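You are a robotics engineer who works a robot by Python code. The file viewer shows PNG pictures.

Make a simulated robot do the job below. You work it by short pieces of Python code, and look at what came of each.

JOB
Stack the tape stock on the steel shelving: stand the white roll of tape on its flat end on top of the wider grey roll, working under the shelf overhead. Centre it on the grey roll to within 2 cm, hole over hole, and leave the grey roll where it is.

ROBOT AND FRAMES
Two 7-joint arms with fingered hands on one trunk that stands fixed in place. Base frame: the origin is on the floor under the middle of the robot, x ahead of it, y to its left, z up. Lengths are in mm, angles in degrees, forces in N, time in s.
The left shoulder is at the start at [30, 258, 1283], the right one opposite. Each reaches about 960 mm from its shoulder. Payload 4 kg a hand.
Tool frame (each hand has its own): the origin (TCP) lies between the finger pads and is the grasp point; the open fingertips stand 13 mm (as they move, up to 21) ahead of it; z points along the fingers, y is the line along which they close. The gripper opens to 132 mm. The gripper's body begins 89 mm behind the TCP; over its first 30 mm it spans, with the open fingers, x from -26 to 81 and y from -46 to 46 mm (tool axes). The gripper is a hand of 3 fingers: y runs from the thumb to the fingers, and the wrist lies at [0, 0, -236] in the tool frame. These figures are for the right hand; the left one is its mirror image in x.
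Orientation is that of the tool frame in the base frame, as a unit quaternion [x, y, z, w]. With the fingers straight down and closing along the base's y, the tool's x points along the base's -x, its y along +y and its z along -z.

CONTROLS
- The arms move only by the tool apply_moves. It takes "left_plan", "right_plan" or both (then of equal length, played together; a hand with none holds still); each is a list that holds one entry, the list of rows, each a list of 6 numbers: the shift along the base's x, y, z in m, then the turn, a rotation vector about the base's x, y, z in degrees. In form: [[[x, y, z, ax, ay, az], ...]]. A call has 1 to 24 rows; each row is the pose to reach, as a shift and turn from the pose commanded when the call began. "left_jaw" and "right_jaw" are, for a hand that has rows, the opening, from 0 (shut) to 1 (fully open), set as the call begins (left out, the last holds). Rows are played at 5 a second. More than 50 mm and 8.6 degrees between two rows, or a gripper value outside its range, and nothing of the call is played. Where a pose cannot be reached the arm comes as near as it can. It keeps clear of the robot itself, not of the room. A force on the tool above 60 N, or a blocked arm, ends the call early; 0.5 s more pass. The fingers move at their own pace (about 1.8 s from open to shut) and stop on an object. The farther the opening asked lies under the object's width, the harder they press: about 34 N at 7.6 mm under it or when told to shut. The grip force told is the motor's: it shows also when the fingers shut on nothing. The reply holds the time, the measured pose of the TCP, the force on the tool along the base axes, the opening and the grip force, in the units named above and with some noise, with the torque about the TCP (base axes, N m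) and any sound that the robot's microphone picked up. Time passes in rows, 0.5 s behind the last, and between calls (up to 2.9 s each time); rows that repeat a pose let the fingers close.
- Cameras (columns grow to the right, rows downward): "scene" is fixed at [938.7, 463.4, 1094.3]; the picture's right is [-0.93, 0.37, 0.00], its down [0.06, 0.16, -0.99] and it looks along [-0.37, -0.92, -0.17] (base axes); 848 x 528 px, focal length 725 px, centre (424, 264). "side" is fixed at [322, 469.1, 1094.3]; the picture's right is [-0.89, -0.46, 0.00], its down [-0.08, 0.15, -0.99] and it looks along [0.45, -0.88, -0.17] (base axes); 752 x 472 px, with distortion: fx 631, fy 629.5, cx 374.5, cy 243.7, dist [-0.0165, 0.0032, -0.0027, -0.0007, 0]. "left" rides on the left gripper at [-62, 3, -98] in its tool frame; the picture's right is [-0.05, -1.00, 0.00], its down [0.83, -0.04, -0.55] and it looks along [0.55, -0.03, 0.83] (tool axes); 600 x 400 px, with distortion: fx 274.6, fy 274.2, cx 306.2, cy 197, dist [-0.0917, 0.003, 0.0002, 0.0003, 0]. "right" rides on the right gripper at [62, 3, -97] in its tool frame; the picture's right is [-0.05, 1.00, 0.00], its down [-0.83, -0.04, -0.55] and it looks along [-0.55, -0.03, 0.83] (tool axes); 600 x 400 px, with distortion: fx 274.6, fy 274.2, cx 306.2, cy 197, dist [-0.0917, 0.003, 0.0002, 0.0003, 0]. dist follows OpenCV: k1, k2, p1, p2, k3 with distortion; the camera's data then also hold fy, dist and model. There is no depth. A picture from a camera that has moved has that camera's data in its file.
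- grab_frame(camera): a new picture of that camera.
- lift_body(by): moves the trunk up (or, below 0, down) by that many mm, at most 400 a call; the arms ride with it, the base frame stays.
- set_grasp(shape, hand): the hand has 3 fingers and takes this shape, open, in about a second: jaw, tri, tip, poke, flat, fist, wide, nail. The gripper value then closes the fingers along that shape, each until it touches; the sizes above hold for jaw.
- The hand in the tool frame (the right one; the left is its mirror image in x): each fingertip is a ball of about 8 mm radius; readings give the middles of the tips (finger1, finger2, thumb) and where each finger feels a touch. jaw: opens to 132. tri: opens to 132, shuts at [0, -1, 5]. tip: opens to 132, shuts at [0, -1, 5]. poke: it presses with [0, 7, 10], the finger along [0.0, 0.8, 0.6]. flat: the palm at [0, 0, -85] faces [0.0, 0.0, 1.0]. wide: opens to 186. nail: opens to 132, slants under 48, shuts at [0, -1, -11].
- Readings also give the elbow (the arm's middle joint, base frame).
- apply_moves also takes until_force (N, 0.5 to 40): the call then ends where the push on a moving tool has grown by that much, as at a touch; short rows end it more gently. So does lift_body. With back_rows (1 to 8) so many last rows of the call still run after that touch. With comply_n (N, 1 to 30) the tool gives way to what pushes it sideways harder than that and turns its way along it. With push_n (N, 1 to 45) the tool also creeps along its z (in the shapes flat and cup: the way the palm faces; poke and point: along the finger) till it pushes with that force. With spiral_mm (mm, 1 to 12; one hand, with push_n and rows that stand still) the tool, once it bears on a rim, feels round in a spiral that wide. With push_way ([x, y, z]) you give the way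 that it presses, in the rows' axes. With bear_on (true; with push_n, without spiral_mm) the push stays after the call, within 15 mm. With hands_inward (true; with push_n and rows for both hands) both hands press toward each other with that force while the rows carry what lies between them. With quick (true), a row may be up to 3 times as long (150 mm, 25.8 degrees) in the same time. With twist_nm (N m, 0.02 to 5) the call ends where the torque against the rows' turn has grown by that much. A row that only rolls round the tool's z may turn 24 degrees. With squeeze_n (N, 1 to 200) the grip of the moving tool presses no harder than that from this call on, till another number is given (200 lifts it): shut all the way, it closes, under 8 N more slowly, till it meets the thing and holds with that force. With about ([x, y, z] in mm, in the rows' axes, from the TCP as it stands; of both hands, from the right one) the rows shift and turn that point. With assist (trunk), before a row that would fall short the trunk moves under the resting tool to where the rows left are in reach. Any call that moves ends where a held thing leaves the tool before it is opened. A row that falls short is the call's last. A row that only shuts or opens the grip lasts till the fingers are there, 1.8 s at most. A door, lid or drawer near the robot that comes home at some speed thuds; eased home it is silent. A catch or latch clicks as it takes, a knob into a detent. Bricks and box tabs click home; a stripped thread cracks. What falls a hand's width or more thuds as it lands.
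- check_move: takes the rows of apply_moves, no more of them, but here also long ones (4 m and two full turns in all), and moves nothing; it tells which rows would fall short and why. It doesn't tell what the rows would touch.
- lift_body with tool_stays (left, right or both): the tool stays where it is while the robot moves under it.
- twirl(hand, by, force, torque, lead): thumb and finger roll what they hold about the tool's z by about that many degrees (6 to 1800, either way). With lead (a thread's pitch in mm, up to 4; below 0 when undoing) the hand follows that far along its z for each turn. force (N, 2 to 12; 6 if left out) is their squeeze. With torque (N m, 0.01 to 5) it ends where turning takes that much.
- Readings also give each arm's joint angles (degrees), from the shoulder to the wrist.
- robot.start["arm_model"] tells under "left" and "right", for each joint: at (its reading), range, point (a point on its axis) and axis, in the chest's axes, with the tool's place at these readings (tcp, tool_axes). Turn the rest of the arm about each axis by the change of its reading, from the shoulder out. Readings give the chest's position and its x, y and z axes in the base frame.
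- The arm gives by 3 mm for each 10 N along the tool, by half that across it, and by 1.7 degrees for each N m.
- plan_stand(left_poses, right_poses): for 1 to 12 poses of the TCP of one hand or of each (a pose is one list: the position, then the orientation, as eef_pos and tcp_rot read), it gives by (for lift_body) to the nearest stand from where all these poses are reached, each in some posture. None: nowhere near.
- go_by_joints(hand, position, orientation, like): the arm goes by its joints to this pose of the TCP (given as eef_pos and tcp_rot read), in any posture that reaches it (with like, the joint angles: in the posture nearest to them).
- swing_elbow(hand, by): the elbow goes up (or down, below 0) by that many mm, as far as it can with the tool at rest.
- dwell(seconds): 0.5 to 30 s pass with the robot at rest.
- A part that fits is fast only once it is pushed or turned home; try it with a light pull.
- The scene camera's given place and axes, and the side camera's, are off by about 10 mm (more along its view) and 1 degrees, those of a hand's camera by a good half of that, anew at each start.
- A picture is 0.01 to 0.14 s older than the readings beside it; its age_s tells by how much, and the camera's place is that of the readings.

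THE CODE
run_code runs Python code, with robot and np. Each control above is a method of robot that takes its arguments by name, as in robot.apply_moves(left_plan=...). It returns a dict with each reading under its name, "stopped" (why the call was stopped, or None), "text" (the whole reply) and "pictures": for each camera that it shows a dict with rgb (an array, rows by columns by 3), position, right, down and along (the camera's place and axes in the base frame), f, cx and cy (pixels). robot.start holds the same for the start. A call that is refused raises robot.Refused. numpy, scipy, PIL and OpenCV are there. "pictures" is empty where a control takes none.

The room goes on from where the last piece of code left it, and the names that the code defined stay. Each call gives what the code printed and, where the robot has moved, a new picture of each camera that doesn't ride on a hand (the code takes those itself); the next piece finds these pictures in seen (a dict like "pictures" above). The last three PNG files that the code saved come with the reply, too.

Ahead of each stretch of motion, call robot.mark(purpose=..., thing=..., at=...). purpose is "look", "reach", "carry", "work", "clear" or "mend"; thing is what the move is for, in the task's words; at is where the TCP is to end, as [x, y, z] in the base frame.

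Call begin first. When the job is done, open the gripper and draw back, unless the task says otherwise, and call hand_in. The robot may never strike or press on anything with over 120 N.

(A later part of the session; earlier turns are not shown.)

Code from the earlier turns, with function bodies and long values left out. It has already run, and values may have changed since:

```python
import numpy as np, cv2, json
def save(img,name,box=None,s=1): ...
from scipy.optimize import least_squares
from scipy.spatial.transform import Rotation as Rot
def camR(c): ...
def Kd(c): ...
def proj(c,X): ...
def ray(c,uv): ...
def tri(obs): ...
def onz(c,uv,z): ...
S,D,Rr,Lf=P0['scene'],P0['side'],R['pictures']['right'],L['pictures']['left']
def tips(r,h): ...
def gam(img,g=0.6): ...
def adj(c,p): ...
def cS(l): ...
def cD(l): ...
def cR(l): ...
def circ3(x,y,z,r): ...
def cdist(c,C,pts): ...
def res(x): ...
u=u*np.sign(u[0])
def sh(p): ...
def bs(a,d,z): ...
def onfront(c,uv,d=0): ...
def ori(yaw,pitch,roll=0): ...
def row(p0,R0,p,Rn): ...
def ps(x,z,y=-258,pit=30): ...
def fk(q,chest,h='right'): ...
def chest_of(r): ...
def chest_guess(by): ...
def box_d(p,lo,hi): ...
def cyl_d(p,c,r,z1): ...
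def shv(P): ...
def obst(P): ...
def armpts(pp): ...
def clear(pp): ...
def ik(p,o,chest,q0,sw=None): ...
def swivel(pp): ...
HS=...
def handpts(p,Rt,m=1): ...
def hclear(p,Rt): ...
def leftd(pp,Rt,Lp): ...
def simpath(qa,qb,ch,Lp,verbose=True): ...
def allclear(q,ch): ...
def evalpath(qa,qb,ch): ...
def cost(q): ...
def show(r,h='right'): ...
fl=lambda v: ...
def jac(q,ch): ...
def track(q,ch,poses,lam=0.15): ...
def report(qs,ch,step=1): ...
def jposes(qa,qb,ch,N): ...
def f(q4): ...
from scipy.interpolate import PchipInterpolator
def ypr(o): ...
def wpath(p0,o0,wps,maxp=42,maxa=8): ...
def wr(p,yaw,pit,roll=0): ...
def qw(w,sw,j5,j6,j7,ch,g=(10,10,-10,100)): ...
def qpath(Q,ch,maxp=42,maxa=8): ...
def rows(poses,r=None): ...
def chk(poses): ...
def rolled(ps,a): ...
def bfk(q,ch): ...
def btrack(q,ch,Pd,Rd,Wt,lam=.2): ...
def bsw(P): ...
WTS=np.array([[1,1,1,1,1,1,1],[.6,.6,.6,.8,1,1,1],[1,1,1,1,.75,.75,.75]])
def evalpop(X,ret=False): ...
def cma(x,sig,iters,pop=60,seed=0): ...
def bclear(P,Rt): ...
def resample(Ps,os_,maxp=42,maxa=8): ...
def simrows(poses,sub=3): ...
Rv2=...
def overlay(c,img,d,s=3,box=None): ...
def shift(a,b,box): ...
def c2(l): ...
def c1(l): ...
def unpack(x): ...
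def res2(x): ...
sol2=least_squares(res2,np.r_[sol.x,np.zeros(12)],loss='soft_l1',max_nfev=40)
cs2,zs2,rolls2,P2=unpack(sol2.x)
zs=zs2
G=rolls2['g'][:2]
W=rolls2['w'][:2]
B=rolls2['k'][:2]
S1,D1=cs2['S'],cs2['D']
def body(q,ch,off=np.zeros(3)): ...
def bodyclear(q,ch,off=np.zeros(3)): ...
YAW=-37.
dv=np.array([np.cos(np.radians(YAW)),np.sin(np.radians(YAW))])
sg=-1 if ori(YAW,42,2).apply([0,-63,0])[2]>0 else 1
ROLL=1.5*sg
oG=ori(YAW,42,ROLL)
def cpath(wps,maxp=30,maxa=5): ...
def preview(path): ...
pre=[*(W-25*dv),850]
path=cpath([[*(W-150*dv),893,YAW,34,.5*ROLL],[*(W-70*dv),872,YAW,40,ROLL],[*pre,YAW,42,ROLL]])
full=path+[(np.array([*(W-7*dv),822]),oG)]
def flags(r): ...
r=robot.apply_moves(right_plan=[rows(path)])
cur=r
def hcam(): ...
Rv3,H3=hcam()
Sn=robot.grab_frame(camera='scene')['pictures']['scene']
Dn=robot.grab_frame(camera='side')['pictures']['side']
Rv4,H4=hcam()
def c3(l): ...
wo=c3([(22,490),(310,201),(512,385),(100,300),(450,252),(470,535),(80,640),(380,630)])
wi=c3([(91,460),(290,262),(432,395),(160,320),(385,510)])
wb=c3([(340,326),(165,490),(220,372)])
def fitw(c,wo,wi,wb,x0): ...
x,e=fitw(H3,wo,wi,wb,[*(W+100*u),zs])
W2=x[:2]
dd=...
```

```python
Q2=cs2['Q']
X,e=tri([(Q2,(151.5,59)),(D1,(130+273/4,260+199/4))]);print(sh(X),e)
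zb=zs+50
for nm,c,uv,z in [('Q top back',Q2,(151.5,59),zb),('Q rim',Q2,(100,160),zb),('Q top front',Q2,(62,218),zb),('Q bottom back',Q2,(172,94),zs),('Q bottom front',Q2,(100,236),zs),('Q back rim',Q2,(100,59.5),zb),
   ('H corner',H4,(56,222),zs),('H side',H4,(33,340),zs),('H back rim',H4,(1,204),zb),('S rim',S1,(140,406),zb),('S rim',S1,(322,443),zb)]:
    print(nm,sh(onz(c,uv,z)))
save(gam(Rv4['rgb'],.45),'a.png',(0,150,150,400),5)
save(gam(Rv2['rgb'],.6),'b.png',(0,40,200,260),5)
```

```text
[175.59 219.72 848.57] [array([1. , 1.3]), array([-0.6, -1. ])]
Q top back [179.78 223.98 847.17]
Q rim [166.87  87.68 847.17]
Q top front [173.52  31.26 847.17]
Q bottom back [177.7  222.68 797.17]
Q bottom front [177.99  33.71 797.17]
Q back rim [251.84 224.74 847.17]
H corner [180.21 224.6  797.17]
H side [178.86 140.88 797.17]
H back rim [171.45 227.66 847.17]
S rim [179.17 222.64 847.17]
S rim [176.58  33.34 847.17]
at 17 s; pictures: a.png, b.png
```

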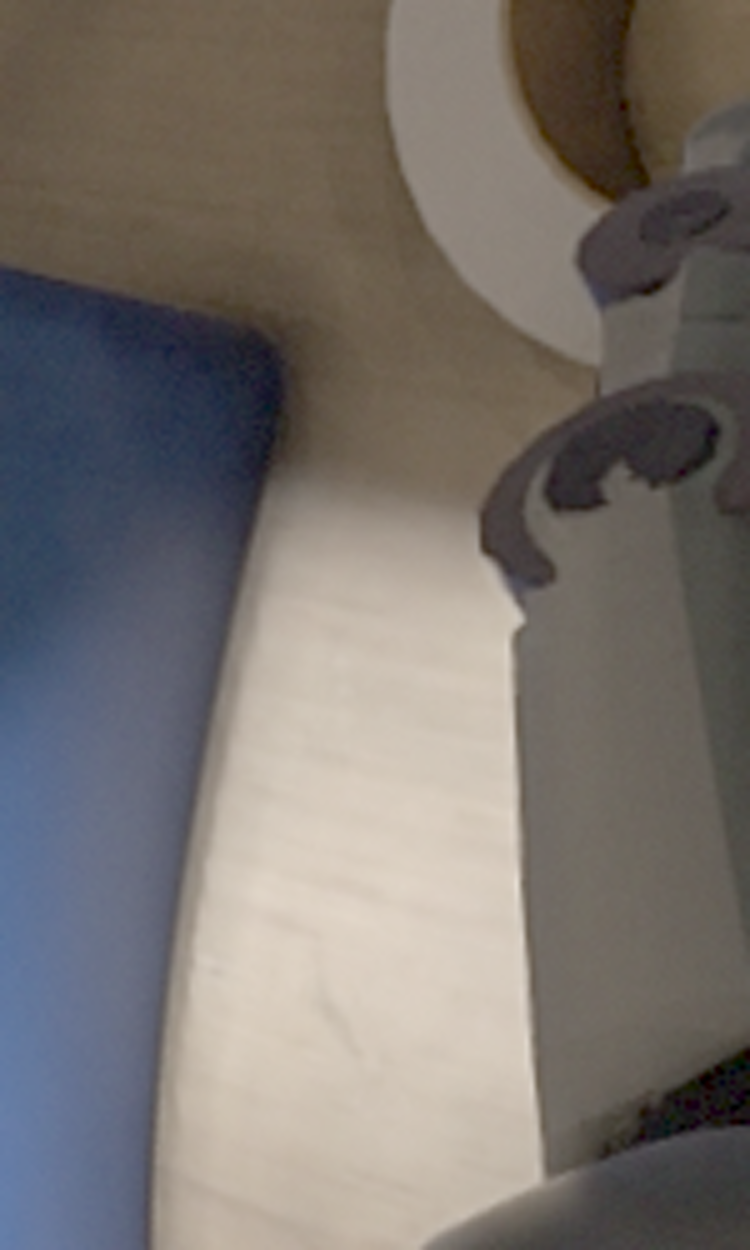

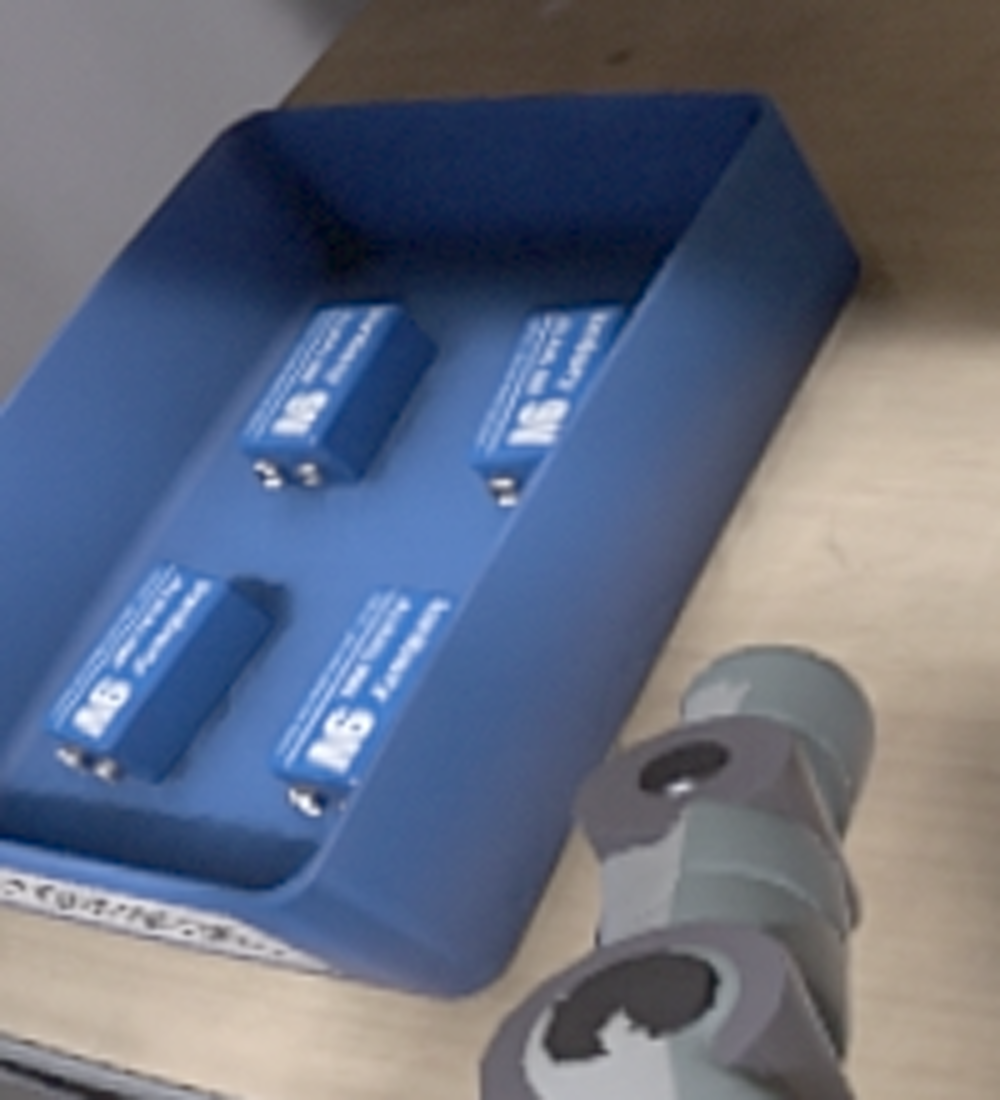

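```python
def obst(P):
    s=shv(P)
    return {'beam':np.minimum(box_d(s,[-460,0,1104],[440,30,1146]),box_d(s,[-460,0,1125],[440,390,1400])),'post':box_d(s,[-464,-3,0],[-424,40,2000]),'shelf':box_d(s,[-460,0,753],[440,390,797]),
      'black':cyl_d(P,B,68,894),'grey':cyl_d(P,G,66,845),'cab':box_d(s,[-2000,-230,0],[-620,360,905]),'bin':box_d(s,[175,28,796],[345,228,849]),'back':box_d(s,[-460,386,0],[440,420,2000])}
def fing(p,o):
    X=handpts(np.array(p),o.as_matrix());ob=obst(X);return {k:round((ob[k]-HS[:,3])[:9].min()) for k in('bin','grey','black','back')}
def chest_ext(by):
    c0=chest_of(cur);xs=np.interp(-by,[0,100],[72,112]);pit=np.interp(-by,[0,100],[10.7,17])
    C=Rot.from_euler('y',pit,degrees=True).as_matrix()
    return (np.array([xs,-256,1160+by*1.04])-C@np.array([35.7,-256.7,1]),C.T)
qc=np.array(cur['right_joint angles']);pc=np.array(cur['right_eef_pos']);Rm=Rot.from_quat(cur['right_tcp_rot']).as_matrix();off=pc-fk(qc,chest_of(cur))[0][7]
for by in (-60,-90):
  ch=chest_ext(by);qq=qc
  for b in np.linspace(0,by,10): qq=btrack(qq[None],chest_ext(b),np.tile(pc-off,(1,3,1)),np.tile(Rm,(1,3,1,1)),WTS[:1])[0,-1]
  print('after lift',by,qq,swivel(fk(qq,ch)[0]),bodyclear(qq,ch,off))
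  for yaw in (-5,3,10):
    o=ori(yaw,42,ROLL);dv=np.array([np.cos(np.radians(yaw)),np.sin(np.radians(yaw))])
    print(' yaw',yaw)
    for nm,p in [('W',[*(W2-7*dv),822]),('mid',[*(.45*W2+.55*G-7*dv),879]),('G',[*(G-7*dv),870])]:
      for sw in (0,15):
        q,e=ik(np.array(p)-off,o,ch,qq,sw);print('    ',nm,sw,np.round(q),round(e),list(bodyclear(q,ch,off).values()),fing(p,o) if sw==0 else '')
```

```text
after lift -60 [ 59.31  -0.96 -10.92  65.58 -27.36 -76.28 135.1 ] -0.6980278376760787 {'wrist': 'beam66', 'fore': 'grey67', 'elbow': 'shelf102', 'under': 'grey41'}
 yaw -5
     W 0 [ 67.   3. -14.  51.   0. -57. 105.] 0 ['grey91', 'black52', 'shelf101', 'grey19'] {'bin': 13, 'grey': 76, 'black': 197, 'back': 43}
     W 15 [ 68.   9. -27.  53.   9. -56. 113.] 0 ['grey89', 'black30', 'post87', 'grey19'] 
     mid 0 [ 51.   0. -11.  88.  -6. -78. 104.] 0 ['beam33', 'beam42', 'shelf110', 'grey70'] {'bin': 72, 'grey': 39, 'black': 102, 'back': 144}
     mid 15 [ 52.  11. -21.  90.   3. -78. 114.] 0 ['beam30', 'beam48', 'shelf71', 'grey70'] 
     G 0 [ 38.  -1. -14. 108. -11. -85. 106.] 0 ['beam37', 'beam87', 'shelf158', 'black65'] {'bin': 113, 'grey': 8, 'black': 50, 'back': 228}
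     G 15 [ 40.  11. -23. 109.  -2. -86. 117.] 0 ['beam37', 'beam98', 'shelf103', 'black65'] 
 yaw 3
     W 0 [ 67.   4. -12.  53.   9. -57.  93.] 0 ['black95', 'black39', 'shelf97', 'grey25'] {'bin': 21, 'grey': 69, 'black': 203, 'back': 36}
     W 15 [ 68.  11. -25.  55.  18. -55. 101.] 0 ['grey93', 'black18', 'post76', 'grey25'] 
     mid 0 [ 51.   2.  -9.  90.   2. -78.  95.] 0 ['beam32', 'beam37', 'shelf103', 'grey70'] {'bin': 79, 'grey': 32, 'black': 105, 'back': 137}
     mid 15 [ 52.  13. -19.  92.  11. -77. 105.] 0 ['beam37', 'beam42', 'shelf66', 'grey70'] 
     G 0 [ 38.   0. -12. 110.  -3. -85.  97.] 0 ['beam34', 'beam71', 'shelf152', 'black55'] {'bin': 121, 'grey': 8, 'black': 47, 'back': 221}
     G 15 [ 39.  13. -20. 111.   6. -84. 109.] 0 ['beam31', 'beam82', 'shelf99', 'black55'] 
 yaw 10
     W 0 [ 68.   6. -11.  53.  17. -57.  83.] 0 ['black90', 'black28', 'shelf97', 'grey35'] {'bin': 28, 'grey': 63, 'black': 209, 'back': 31}
     W 15 [ 68.  13. -23.  55.  26. -55.  90.] 0 ['black93', 'black11', 'post68', 'grey35'] 
     mid 0 [ 51.   3.  -7.  90.   9. -79.  88.] 0 ['beam33', 'beam32', 'shelf96', 'black65'] {'bin': 86, 'grey': 27, 'black': 110, 'back': 132}
     mid 15 [ 52.  14. -17.  92.  18. -76.  97.] 0 ['beam35', 'beam38', 'shelf63', 'black65'] 
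     G 0 [ 38.   1.  -9. 110.   5. -85.  90.] 0 ['beam37', 'beam57', 'shelf145', 'black48'] {'bin': 129, 'grey': 8, 'black': 47, 'back': 216}
     G 15 [ 39.  14. -17. 112.  13. -83. 102.] 0 ['beam33', 'beam66', 'post94', 'black48'] 
after lift -90 [ 61.42  -1.22 -10.35  70.43 -27.21 -80.61 132.31] -0.9564196677452701 {'wrist': 'beam66', 'fore': 'grey61', 'elbow': 'shelf83', 'under': 'grey41'}
 yaw -5
     W 0 [ 68.   3. -12.  58.  -0. -62. 104.] 0 ['grey92', 'black52', 'shelf71', 'grey19'] {'bin': 13, 'grey': 76, 'black': 197, 'back': 43}
     W 15 [ 69.  10. -25.  60.   9. -62. 112.] 0 ['grey90', 'black26', 'shelf65', 'grey19'] 
     mid 0 [ 54.  -0. -11.  92.  -6. -83. 103.] 0 ['beam33', 'beam41', 'shelf93', 'grey70'] {'bin': 72, 'grey': 39, 'black': 102, 'back': 144}
     mid 15 [ 55.  11. -21.  94.   4. -83. 114.] 0 ['beam30', 'beam47', 'shelf50', 'grey70'] 
     G 0 [ 42.  -1. -15. 111. -10. -90. 105.] 0 ['beam37', 'beam87', 'shelf143', 'black65'] {'bin': 113, 'grey': 8, 'black': 50, 'back': 228}
     G 15 [ 44.  11. -22. 113.  -1. -91. 117.] 0 ['beam37', 'shelf91', 'shelf87', 'black65'] 
 yaw 3
     W 0 [ 68.   4. -10.  60.   8. -62.  93.] 0 ['black95', 'black38', 'shelf66', 'grey25'] {'bin': 21, 'grey': 69, 'black': 203, 'back': 36}
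     W 15 [ 68.  12. -23.  62.  17. -61. 101.] 0 ['grey93', 'black13', 'shelf63', 'grey25'] 
     mid 0 [ 54.   2.  -9.  94.   2. -83.  95.] 0 ['beam32', 'beam37', 'shelf86', 'grey70'] {'bin': 79, 'grey': 32, 'black': 105, 'back': 137}
     mid 15 [ 55.  13. -18.  95.  11. -82. 106.] 0 ['beam37', 'beam43', 'shelf45', 'grey70'] 
     G 0 [ 41.   0. -12. 113.  -2. -90.  97.] 0 ['beam34', 'beam71', 'shelf136', 'black55'] {'bin': 121, 'grey': 8, 'black': 47, 'back': 221}
     G 15 [ 43.  13. -19. 114.   7. -89. 109.] 0 ['beam31', 'beam82', 'shelf83', 'black55'] 
 yaw 10
     W 0 [ 69.   6.  -9.  60.  16. -63.  84.] 0 ['black90', 'black26', 'shelf63', 'grey35'] {'bin': 28, 'grey': 63, 'black': 209, 'back': 31}
     W 15 [ 69.  13. -21.  61.  24. -61.  91.] 0 ['black94', 'black2', 'shelf64', 'grey35'] 
     mid 0 [ 54.   3.  -7.  94.   9. -83.  88.] 0 ['beam33', 'beam33', 'shelf78', 'black65'] {'bin': 86, 'grey': 27, 'black': 110, 'back': 132}
     mid 15 [ 55.  14. -16.  96.  18. -81.  98.] 0 ['beam35', 'beam39', 'shelf41', 'black65'] 
     G 0 [ 42.   1.  -9. 114.   5. -90.  91.] 0 ['beam37', 'beam57', 'shelf129', 'black48'] {'bin': 129, 'grey': 8, 'black': 47, 'back': 216}
     G 15 [ 42.  14. -16. 115.  14. -88. 102.] 0 ['beam33', 'beam67', 'shelf78', 'black48']
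at 17 s; pictures: none, as the robot has not moved
```

```python
YAW=0.;dv=np.array([1.,0]);oG=ori(YAW,42,ROLL)
lat=np.array([dv[1],-dv[0]])  # to the hand's right
gp=np.array([*(W2-7*dv+1.5*lat),822.5])
pre=[*(W2-18*dv+1.5*lat),853]
path=cpath([[*(.5*pc[:2]+.5*np.array(pre[:2])),857,-17,42,ROLL],[*pre,YAW,42,ROLL]],25,6)
full=path+[(gp,oG)]
preview(full);print(chk(full))
for p,o in full: print(fing(p,o))
```

```text
[ 11. 256. 853.] [ 57.  -0. -12.  54. -25. -65. 136.] 0 {'wrist': 'beam65', 'fore': 'grey81', 'elbow': 'post150', 'under': 'grey43'}
[ 22. 258. 855.] [ 57.   0. -12.  55. -21. -62. 130.] 0 {'wrist': 'beam63', 'fore': 'black82', 'elbow': 'post146', 'under': 'grey46'}
[ 33. 260. 857.] [ 58.   1. -12.  54. -16. -60. 124.] -1 {'wrist': 'beam62', 'fore': 'black79', 'elbow': 'post143', 'under': 'grey47'}
[ 45. 263. 857.] [ 59.   2. -12.  53. -12. -57. 118.] -1 {'wrist': 'beam63', 'fore': 'black77', 'elbow': 'post138', 'under': 'grey48'}
[ 58. 265. 857.] [ 60.   2. -12.  51.  -6. -55. 112.] -1 {'wrist': 'beam64', 'fore': 'black74', 'elbow': 'beam133', 'under': 'grey47'}
[ 71. 268. 855.] [ 63.   3. -12.  48.  -1. -53. 105.] -2 {'wrist': 'beam67', 'fore': 'black73', 'elbow': 'beam121', 'under': 'grey46'}
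[ 85. 271. 853.] [ 66.   3. -13.  43.   6. -50.  97.] -3 {'wrist': 'beam72', 'fore': 'black75', 'elbow': 'beam105', 'under': 'grey45'}
[ 93. 279. 822.] [ 70.   2. -14.  31.   7. -42.  97.] -11 {'wrist': 'grey95', 'fore': 'black70', 'elbow': 'beam90', 'under': 'grey23'}
every row is in reach
{'bin': 82, 'grey': 55, 'black': 105, 'back': 92}
{'bin': 73, 'grey': 58, 'black': 116, 'back': 84}
{'bin': 64, 'grey': 60, 'black': 128, 'back': 75}
{'bin': 54, 'grey': 63, 'black': 141, 'back': 67}
{'bin': 45, 'grey': 66, 'black': 156, 'back': 59}
{'bin': 36, 'grey': 69, 'black': 172, 'back': 52}
{'bin': 26, 'grey': 73, 'black': 189, 'back': 45}
{'bin': 19, 'grey': 71, 'black': 200, 'back': 37}
at 17 s; pictures: scene, side
```

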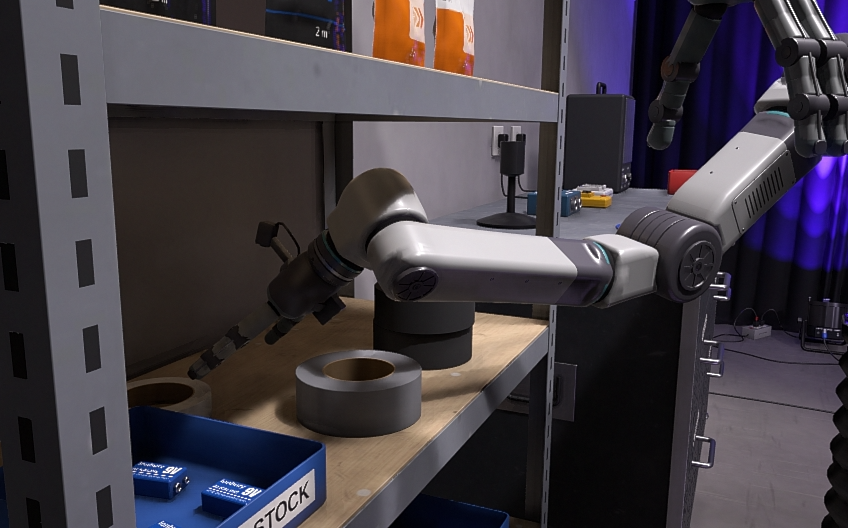

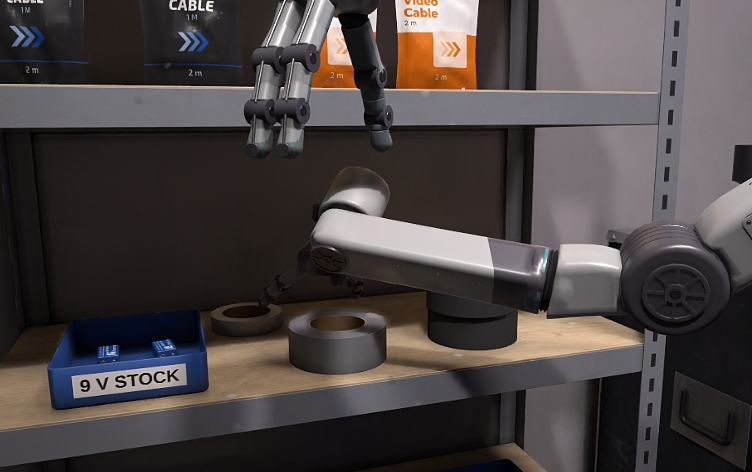

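```python
robot.mark(purpose='reach',thing='white roll of tape',at=fl(pre))
r=robot.apply_moves(right_plan=[rows(path)]);cur=r;show(r);flags(r);print('aim',pre,ypr(Rot.from_quat(r['right_tcp_rot'])))
Rv5,H5=hcam()
dd={'w':np.vstack([circ3(*W2,zs+23.6,55.15)[::12],circ3(*W2,zs+23.6,38)[::12]]),'wb':np.vstack([circ3(*W2,zs,38)[::12]]),'g':circ3(*G,zs+48,66)[::12],'t':tips(r,'right')}
save(overlay(H5,Rv5['rgb'],dd,3,(70,0,560,330)),'a.png')
```

```text
stopped None t 19.2
pos [925.5, -294.0, 852.1] sh [ 85.54 269.29 852.1 ] F [0.3, -1.2, 0.4] w 132.1 0.0
q [ 65.8   2.3 -11.7  43.    4.9 -49.8  96.5] elbow [367.5, -265.8, 991.5] [-288.56 -145.69  991.5 ] swivel -4.8 arm ('beam', 108) hand ('bin', 26) yaw/pitch [ 0.03 42.35]
chest [37.3, 0.3, 1165.5] [0.9824, 0.0, -0.1865] left [559.9, 71.8, 1093.1] fkerr [-2.95  0.85  5.17]
[]
aim [np.float64(926.4808490666292), np.float64(-295.1941288281685), 853] (np.float64(0.02572347018515155), np.float64(42.35448760169174), np.float64(-1.727453199645707))
at 19 s; pictures: scene, side, a.png
```

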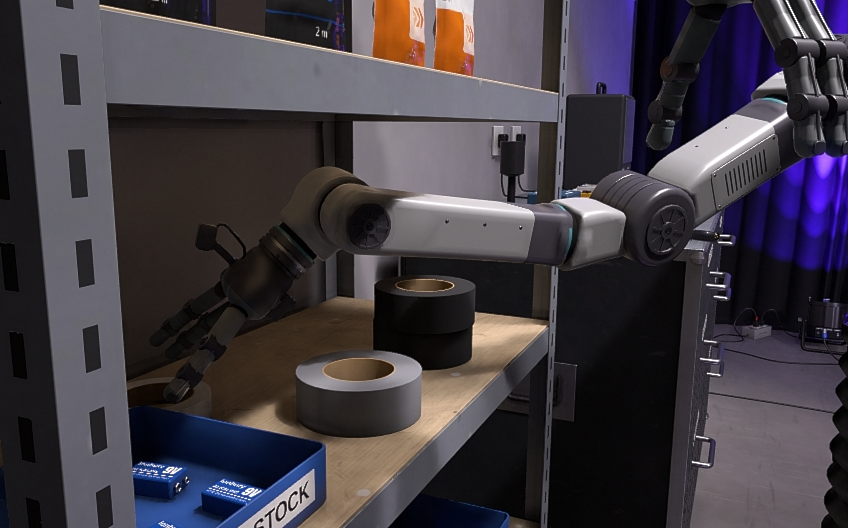

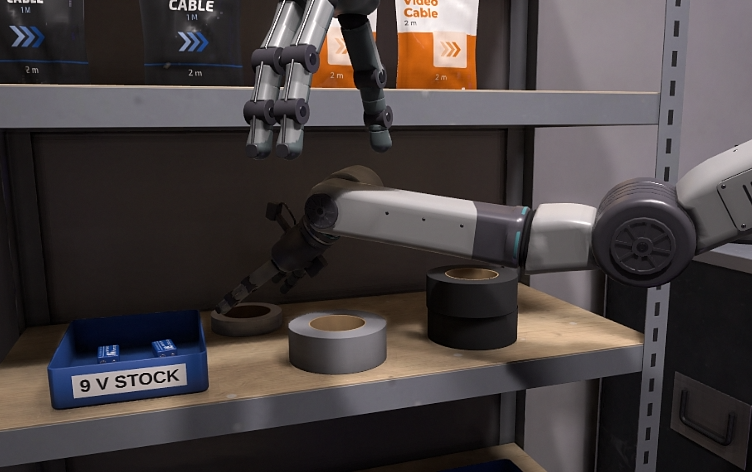

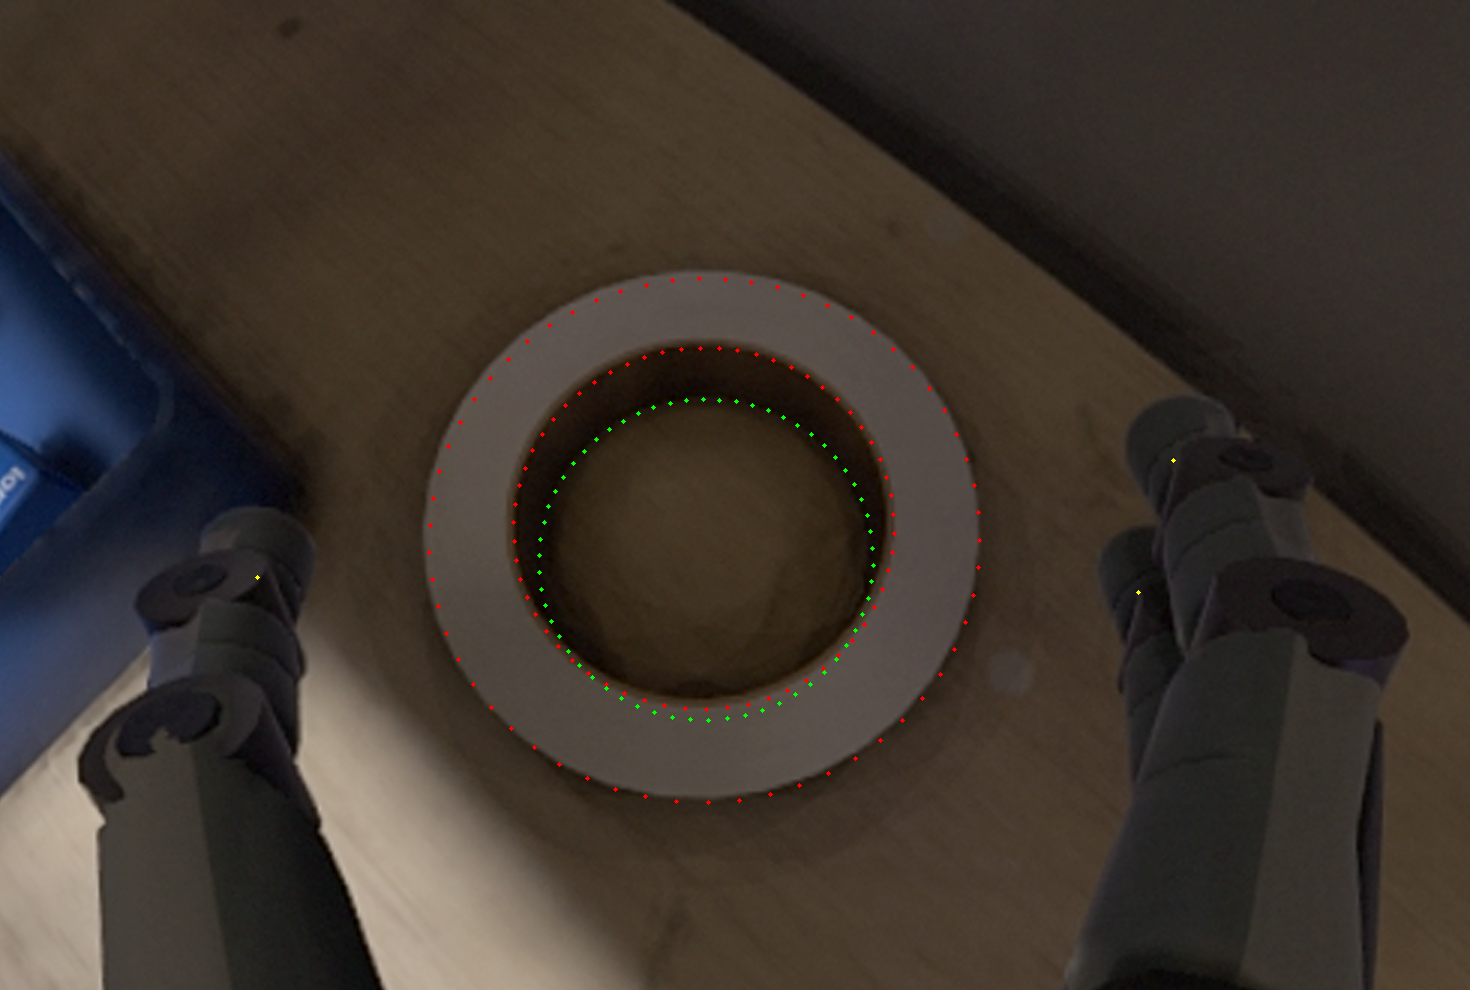

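```python
W3=W2+[1.5,0.5]
gp=np.array([*(W3-7*dv+0.5*lat),822.5]);pc=np.array(cur['right_eef_pos'])
path=[(pc+(gp-pc)*np.array([a,a,b]),oG) for a,b in[(.5,.3),(.85,.62),(1,.87),(1,1)]]
robot.mark(purpose='reach',thing='white roll of tape',at=fl(gp))
r=robot.apply_moves(right_plan=[rows(path)],until_force=4);cur=r;show(r);flags(r);print(gp,tips(r,'right'))
Rv6,H6=hcam()
if r['stopped'] is None and np.linalg.norm(np.array(r['right_eef_pos'])-gp)<3.5:
    r=robot.apply_moves(right_plan=[[[0,0,0,0,0,0]]],right_jaw=0,squeeze_n=16);cur=r;show(r);print([l for l in r['text'].split('\n') if not l.startswith('left')]);print(tips(r,'right'))
Rv7,H7=hcam();cur7=cur
dd={'w':np.vstack([circ3(*W3,798.3+23.6,55.15)[::12],circ3(*W3,798.3+23.6,38)[::12]]),'t':tips(r,'right')}
save(overlay(H7,Rv7['rgb'],dd,3,(70,0,560,330)),'a.png')
```

```text
stopped None t 21.8
pos [939.8, -294.2, 823.0] sh [ 95.5  279.56 823.  ] F [-0.4, -0.7, 0.7] w 132.1 0.1
q [ 70.8   1.2 -13.3  29.2   6.3 -40.6  96.6] elbow [382.7, -256.4, 1016.3] [-271.17 -141.57 1016.3 ] swivel -14.8 arm ('black', 106) hand ('shelf', 6) yaw/pitch [ 0.33 41.74]
chest [37.3, 0.3, 1165.5] [0.9824, 0.0, -0.1866] left [559.9, 71.7, 1093.1] fkerr [-3.59  2.61  5.2 ]
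[]
[ 938.98 -293.69  822.5 ] [[ 953.37 -368.15  830.07]
 [ 936.84 -368.55  811.98]
 [ 941.18 -219.41  819.33]]
stopped None t 24.2
pos [940.0, -293.6, 822.2] sh [ 96.07 279.27 822.2 ] F [-0.2, -1.0, 0.7] w 100.3 5.3
q [ 71.3   1.1 -13.5  28.2   6.3 -40.1  96.7] elbow [382.3, -260.0, 1020.6] [-274.   -139.31 1020.6 ] swivel -16.0 arm ('black', 107) hand ('shelf', 5) yaw/pitch [ 0.25 41.84]
chest [37.2, 0.3, 1165.5] [0.9825, -0.0001, -0.1864] left [559.8, 71.7, 1093.1] fkerr [-2.83  1.91  5.95]
['time: 24.2', 'right_eef_pos: [940.0, -293.6, 822.2]', 'right_tcp_rot: [0.913, 0.013, 0.408, 0.004]', 'right_contact_force: [-0.2, -1.0, 0.7]', 'right_mean force: [-0.01, -0.16, 0.07]', 'right_moment: [-0.07, -0.02, 0.01]', 'right_grip_width: 100.3', 'right_grip_force: 5.3', 'right_shape: jaw', 'right_fingertips: [[12.9, 48.7, 5.8], [-12.3, 61.4, 5.9], [-0.1, -65.2, 3.9]]', 'right_touch: [[5.7, 50.1, 12.0], -, -]', 'right_joint angles: [71.3, 1.1, -13.5, 28.2, 6.3, -40.1, 96.7]', 'right_elbow: [382.3, -260.0, 1020.6]', "right joints allow a turn about the tool's z of: [80.0, -300.0]", 'trunk travel left (down, up): [-195.0, 266.0]', 'chest position: [37.2, 0.3, 1165.5]', 'chest axes: [[0.9825, -0.0001, -0.1864], [0.0001, 1.0, 0.0], [0.1864, -0.0001, 0.9825]]', 'stops so far: 1']
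[[ 953.92 -341.91  828.81]
 [ 937.45 -355.29  810.2 ]
 [ 941.5  -228.41  818.36]]
at 24 s; pictures: scene, side, a.png
```

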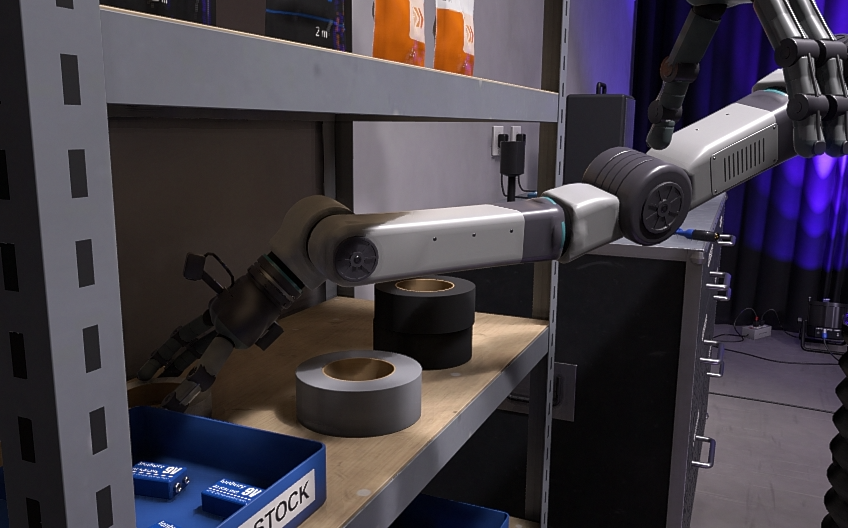

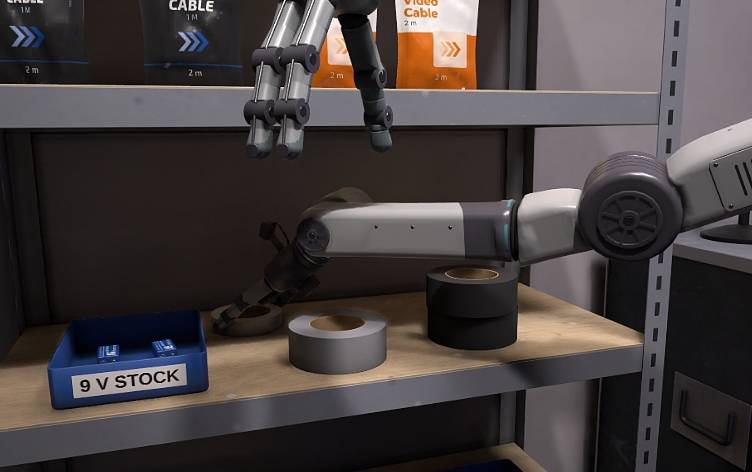

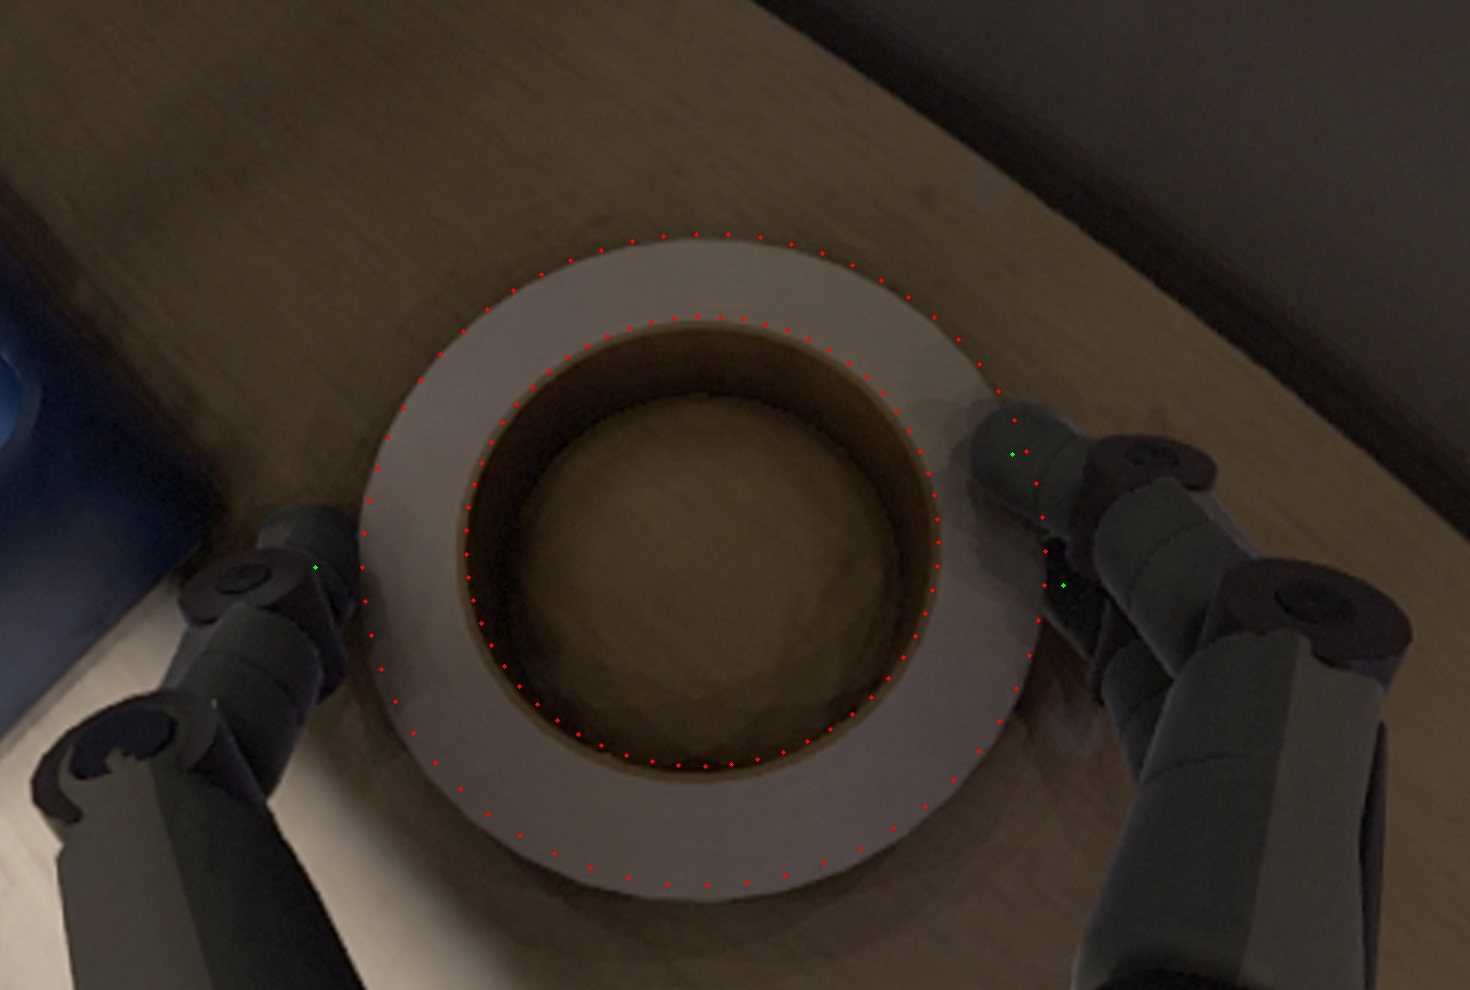

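```python
r=robot.dwell(seconds=0.6);cur=r
def rt(r): print([l for l in r['text'].split('\n') if not l.startswith(('left','chest','trunk'))])
rt(r);print(tips(r,'right'))
Rv7,H7=hcam();cur7=cur
dd={'w':np.vstack([circ3(*W3,798.3+23.6,55.15)[::12],circ3(*W3,798.3+23.6,38)[::12]]),'t':tips(r,'right')}
save(overlay(H7,Rv7['rgb'],dd,3,(70,0,560,330)),'a.png')
Dn=robot.grab_frame(camera='side')['pictures']['side'];save(gam(Dn['rgb'],.45),'b.png',(190,250,340,350),8)
```

```text
['time: 25.0', 'right_eef_pos: [939.0, -293.0, 821.5]', 'right_tcp_rot: [0.913, 0.013, 0.408, 0.005]', 'right_contact_force: [0.3, 0.0, 0.6]', 'right_mean force: [0.06, 0.33, 1.25]', 'right_moment: [-0.07, -0.01, 0.01]', 'right_grip_width: 95.2', 'right_grip_force: 15.5', 'right_shape: jaw', 'right_fingertips: [[12.9, 48.7, 5.8], [-11.8, 58.9, 6.1], [-0.2, -59.5, 5.0]]', 'right_touch: [[6.1, 51.0, 14.0], [-11.9, 52.5, 4.6], [-0.6, -54.2, 4.8]]', 'right_joint angles: [71.3, 1.1, -13.6, 28.2, 6.2, -40.1, 96.7]', 'right_elbow: [383.7, -259.1, 1021.5]', 'stops so far: 1']
[[ 952.88 -341.31  828.2 ]
 [ 936.83 -352.2   809.81]
 [ 941.42 -233.52  816.84]]
at 25 s; pictures: scene, side, a.png, b.png
```

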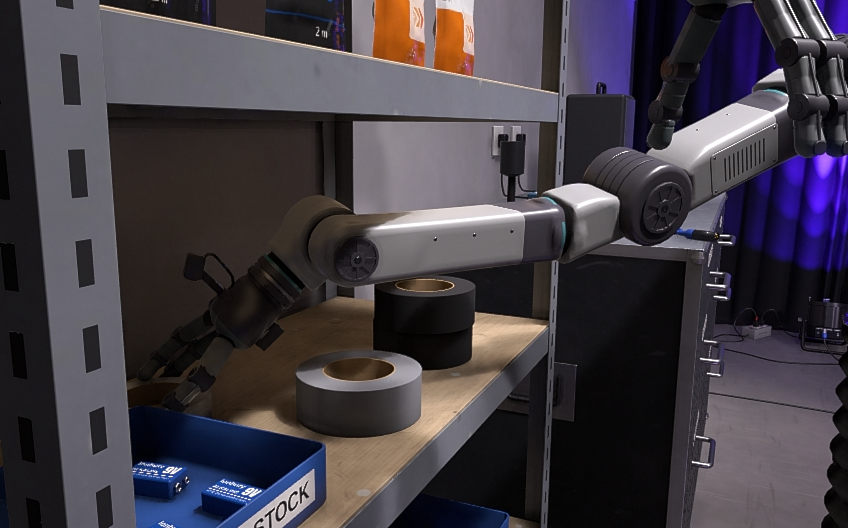

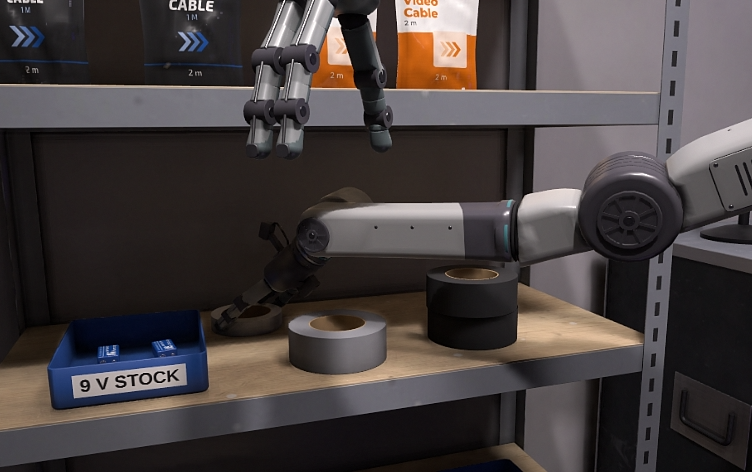

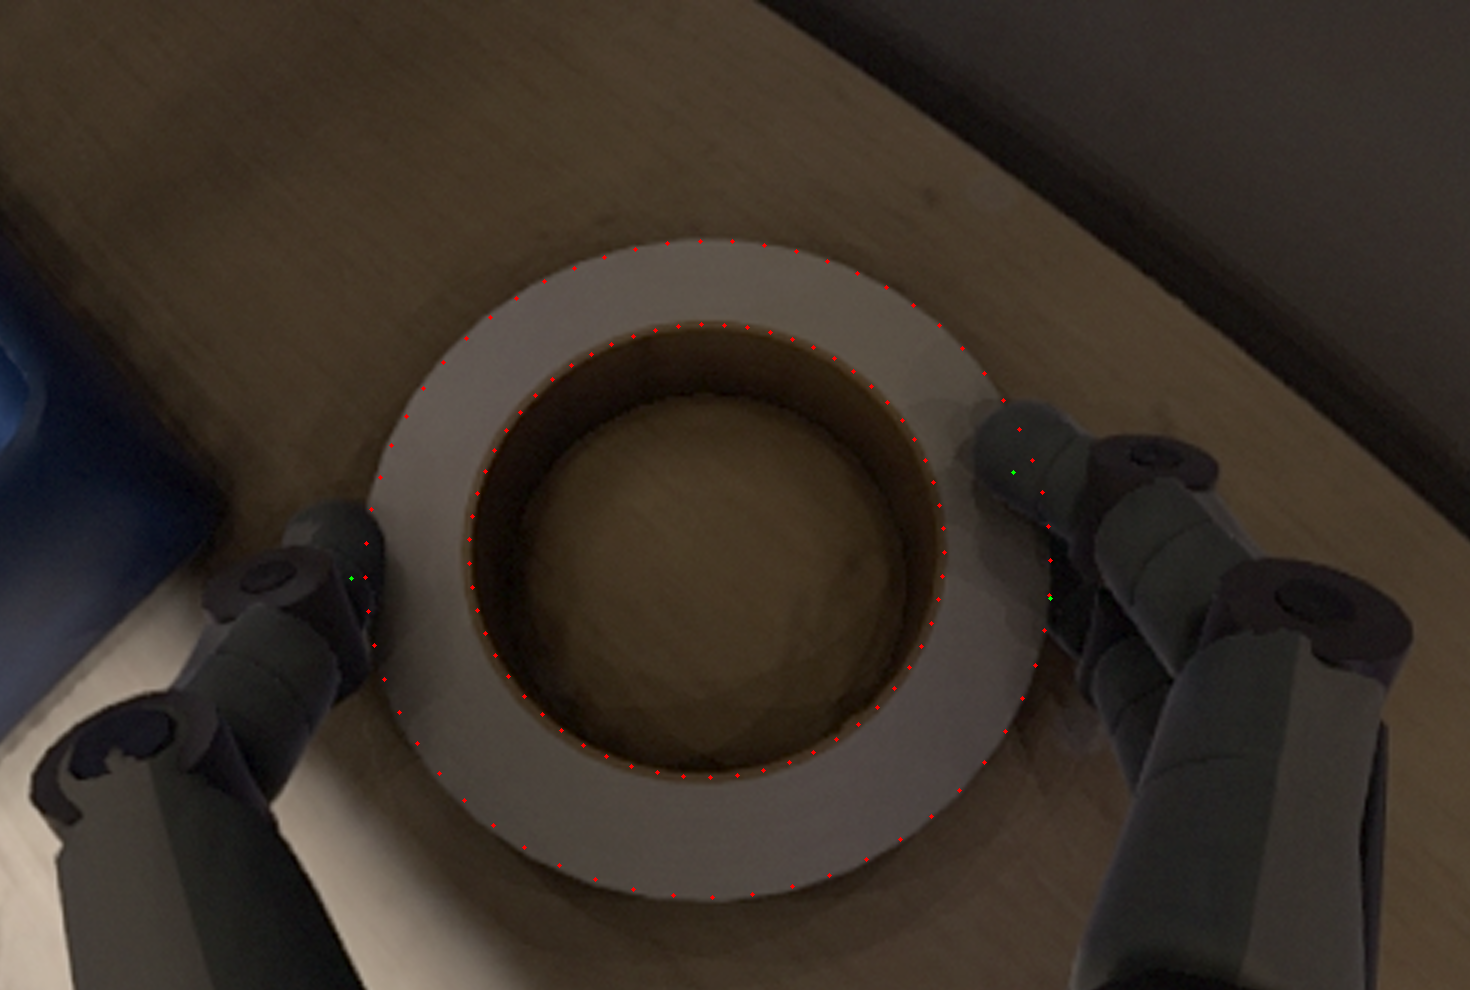

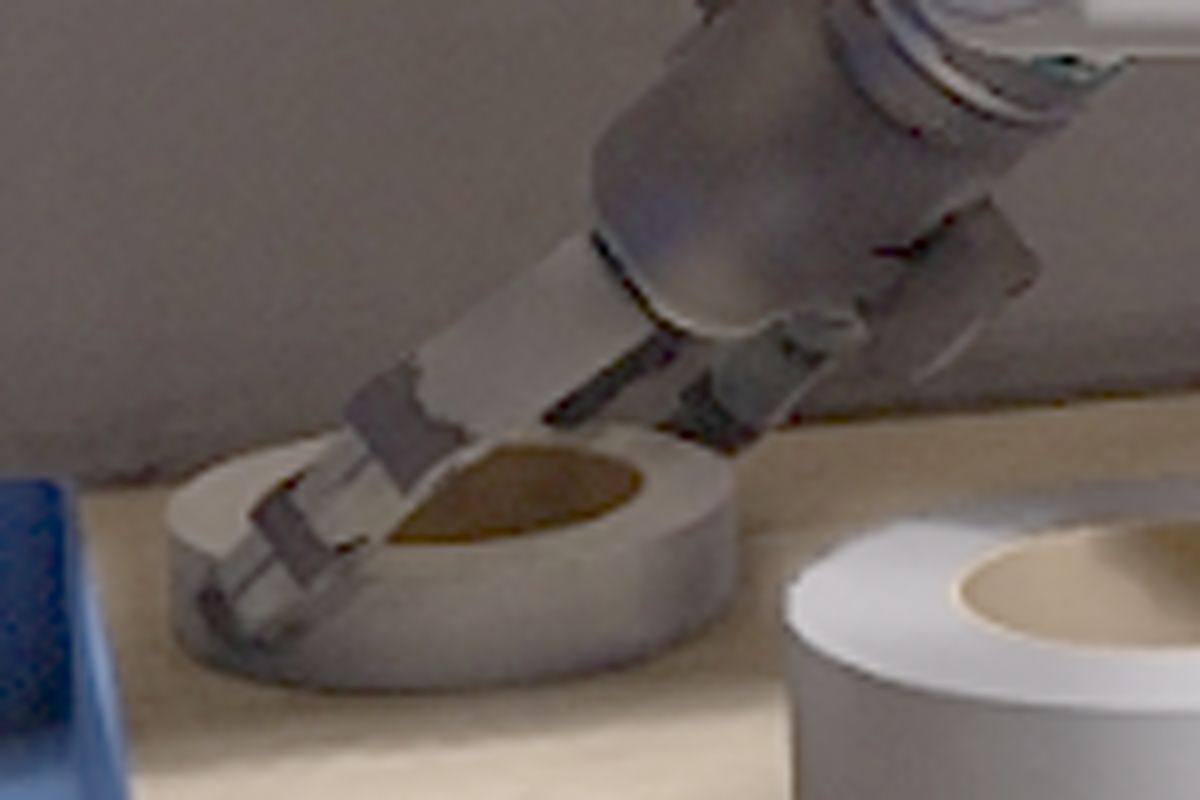

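```python
pc=np.array([939.5,-293.4,822.0]);Rg=Rot.from_quat(cur['right_tcp_rot'])
Wg=np.array([*(W3+[-0.3,0]),798.3]);rel=Rg.inv().apply(Wg-pc)   # roll's bottom centre in the tool frame
upT=Rg.inv().apply([0,0,1.])
tow=(G-W3)/np.linalg.norm(G-W3)
robot.mark(purpose='carry',thing='white roll of tape',at=fl([*(pc[:2]+12*tow),852]))
r=robot.apply_moves(right_plan=[[[0,0,.006,0,0,0],[*fl(.003*tow),.017,0,0,0],[*fl(.012*tow),.030,0,0,0]]]);cur=r;rt(r)
def heldpts(r):
    o=Rot.from_quat(r['right_tcp_rot'])*Rg.inv();c=np.array(r['right_eef_pos'])+Rot.from_quat(r['right_tcp_rot']).apply(rel)
    return {'w':o.apply(np.vstack([circ3(0,0,23.6,55.15)[::12],circ3(0,0,23.6,38)[::12]]))+c,'wb':o.apply(circ3(0,0,0,55.15)[::12])+c}
Rv8,H8=hcam()
save(overlay(H8,Rv8['rgb'],heldpts(r),3,(70,0,560,330)),'a.png')
Dn=robot.grab_frame(camera='side')['pictures']['side'];save(overlay(D1,gam(Dn['rgb'],.7),heldpts(r),8,(190,250,340,350)),'b.png')
```

```text
['time: 26.7', 'right_eef_pos: [928.2, -290.3, 853.8]', 'right_tcp_rot: [0.912, 0.013, 0.409, 0.003]', 'right_contact_force: [0.4, 0.1, -2.2]', 'right_moment: [0.01, 0.01, 0.0]', 'right_grip_width: 95.1', 'right_grip_force: 16.3', 'right_shape: jaw', 'right_fingertips: [[12.9, 48.7, 5.8], [-11.8, 58.9, 6.1], [-0.2, -59.5, 5.0]]', 'right_touch: [[6.7, 50.5, 14.2], [-12.3, 52.9, 4.4], [0.2, -53.2, 5.0]]', 'right_joint angles: [66.0, 2.6, -13.2, 42.7, 5.7, -49.1, 97.6]', 'right_elbow: [367.1, -267.1, 994.1]', "right joints allow a turn about the tool's z of: [90.0, -330.0]", 'stops so far: 1']
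at 27 s; pictures: scene, side, a.png, b.png
```

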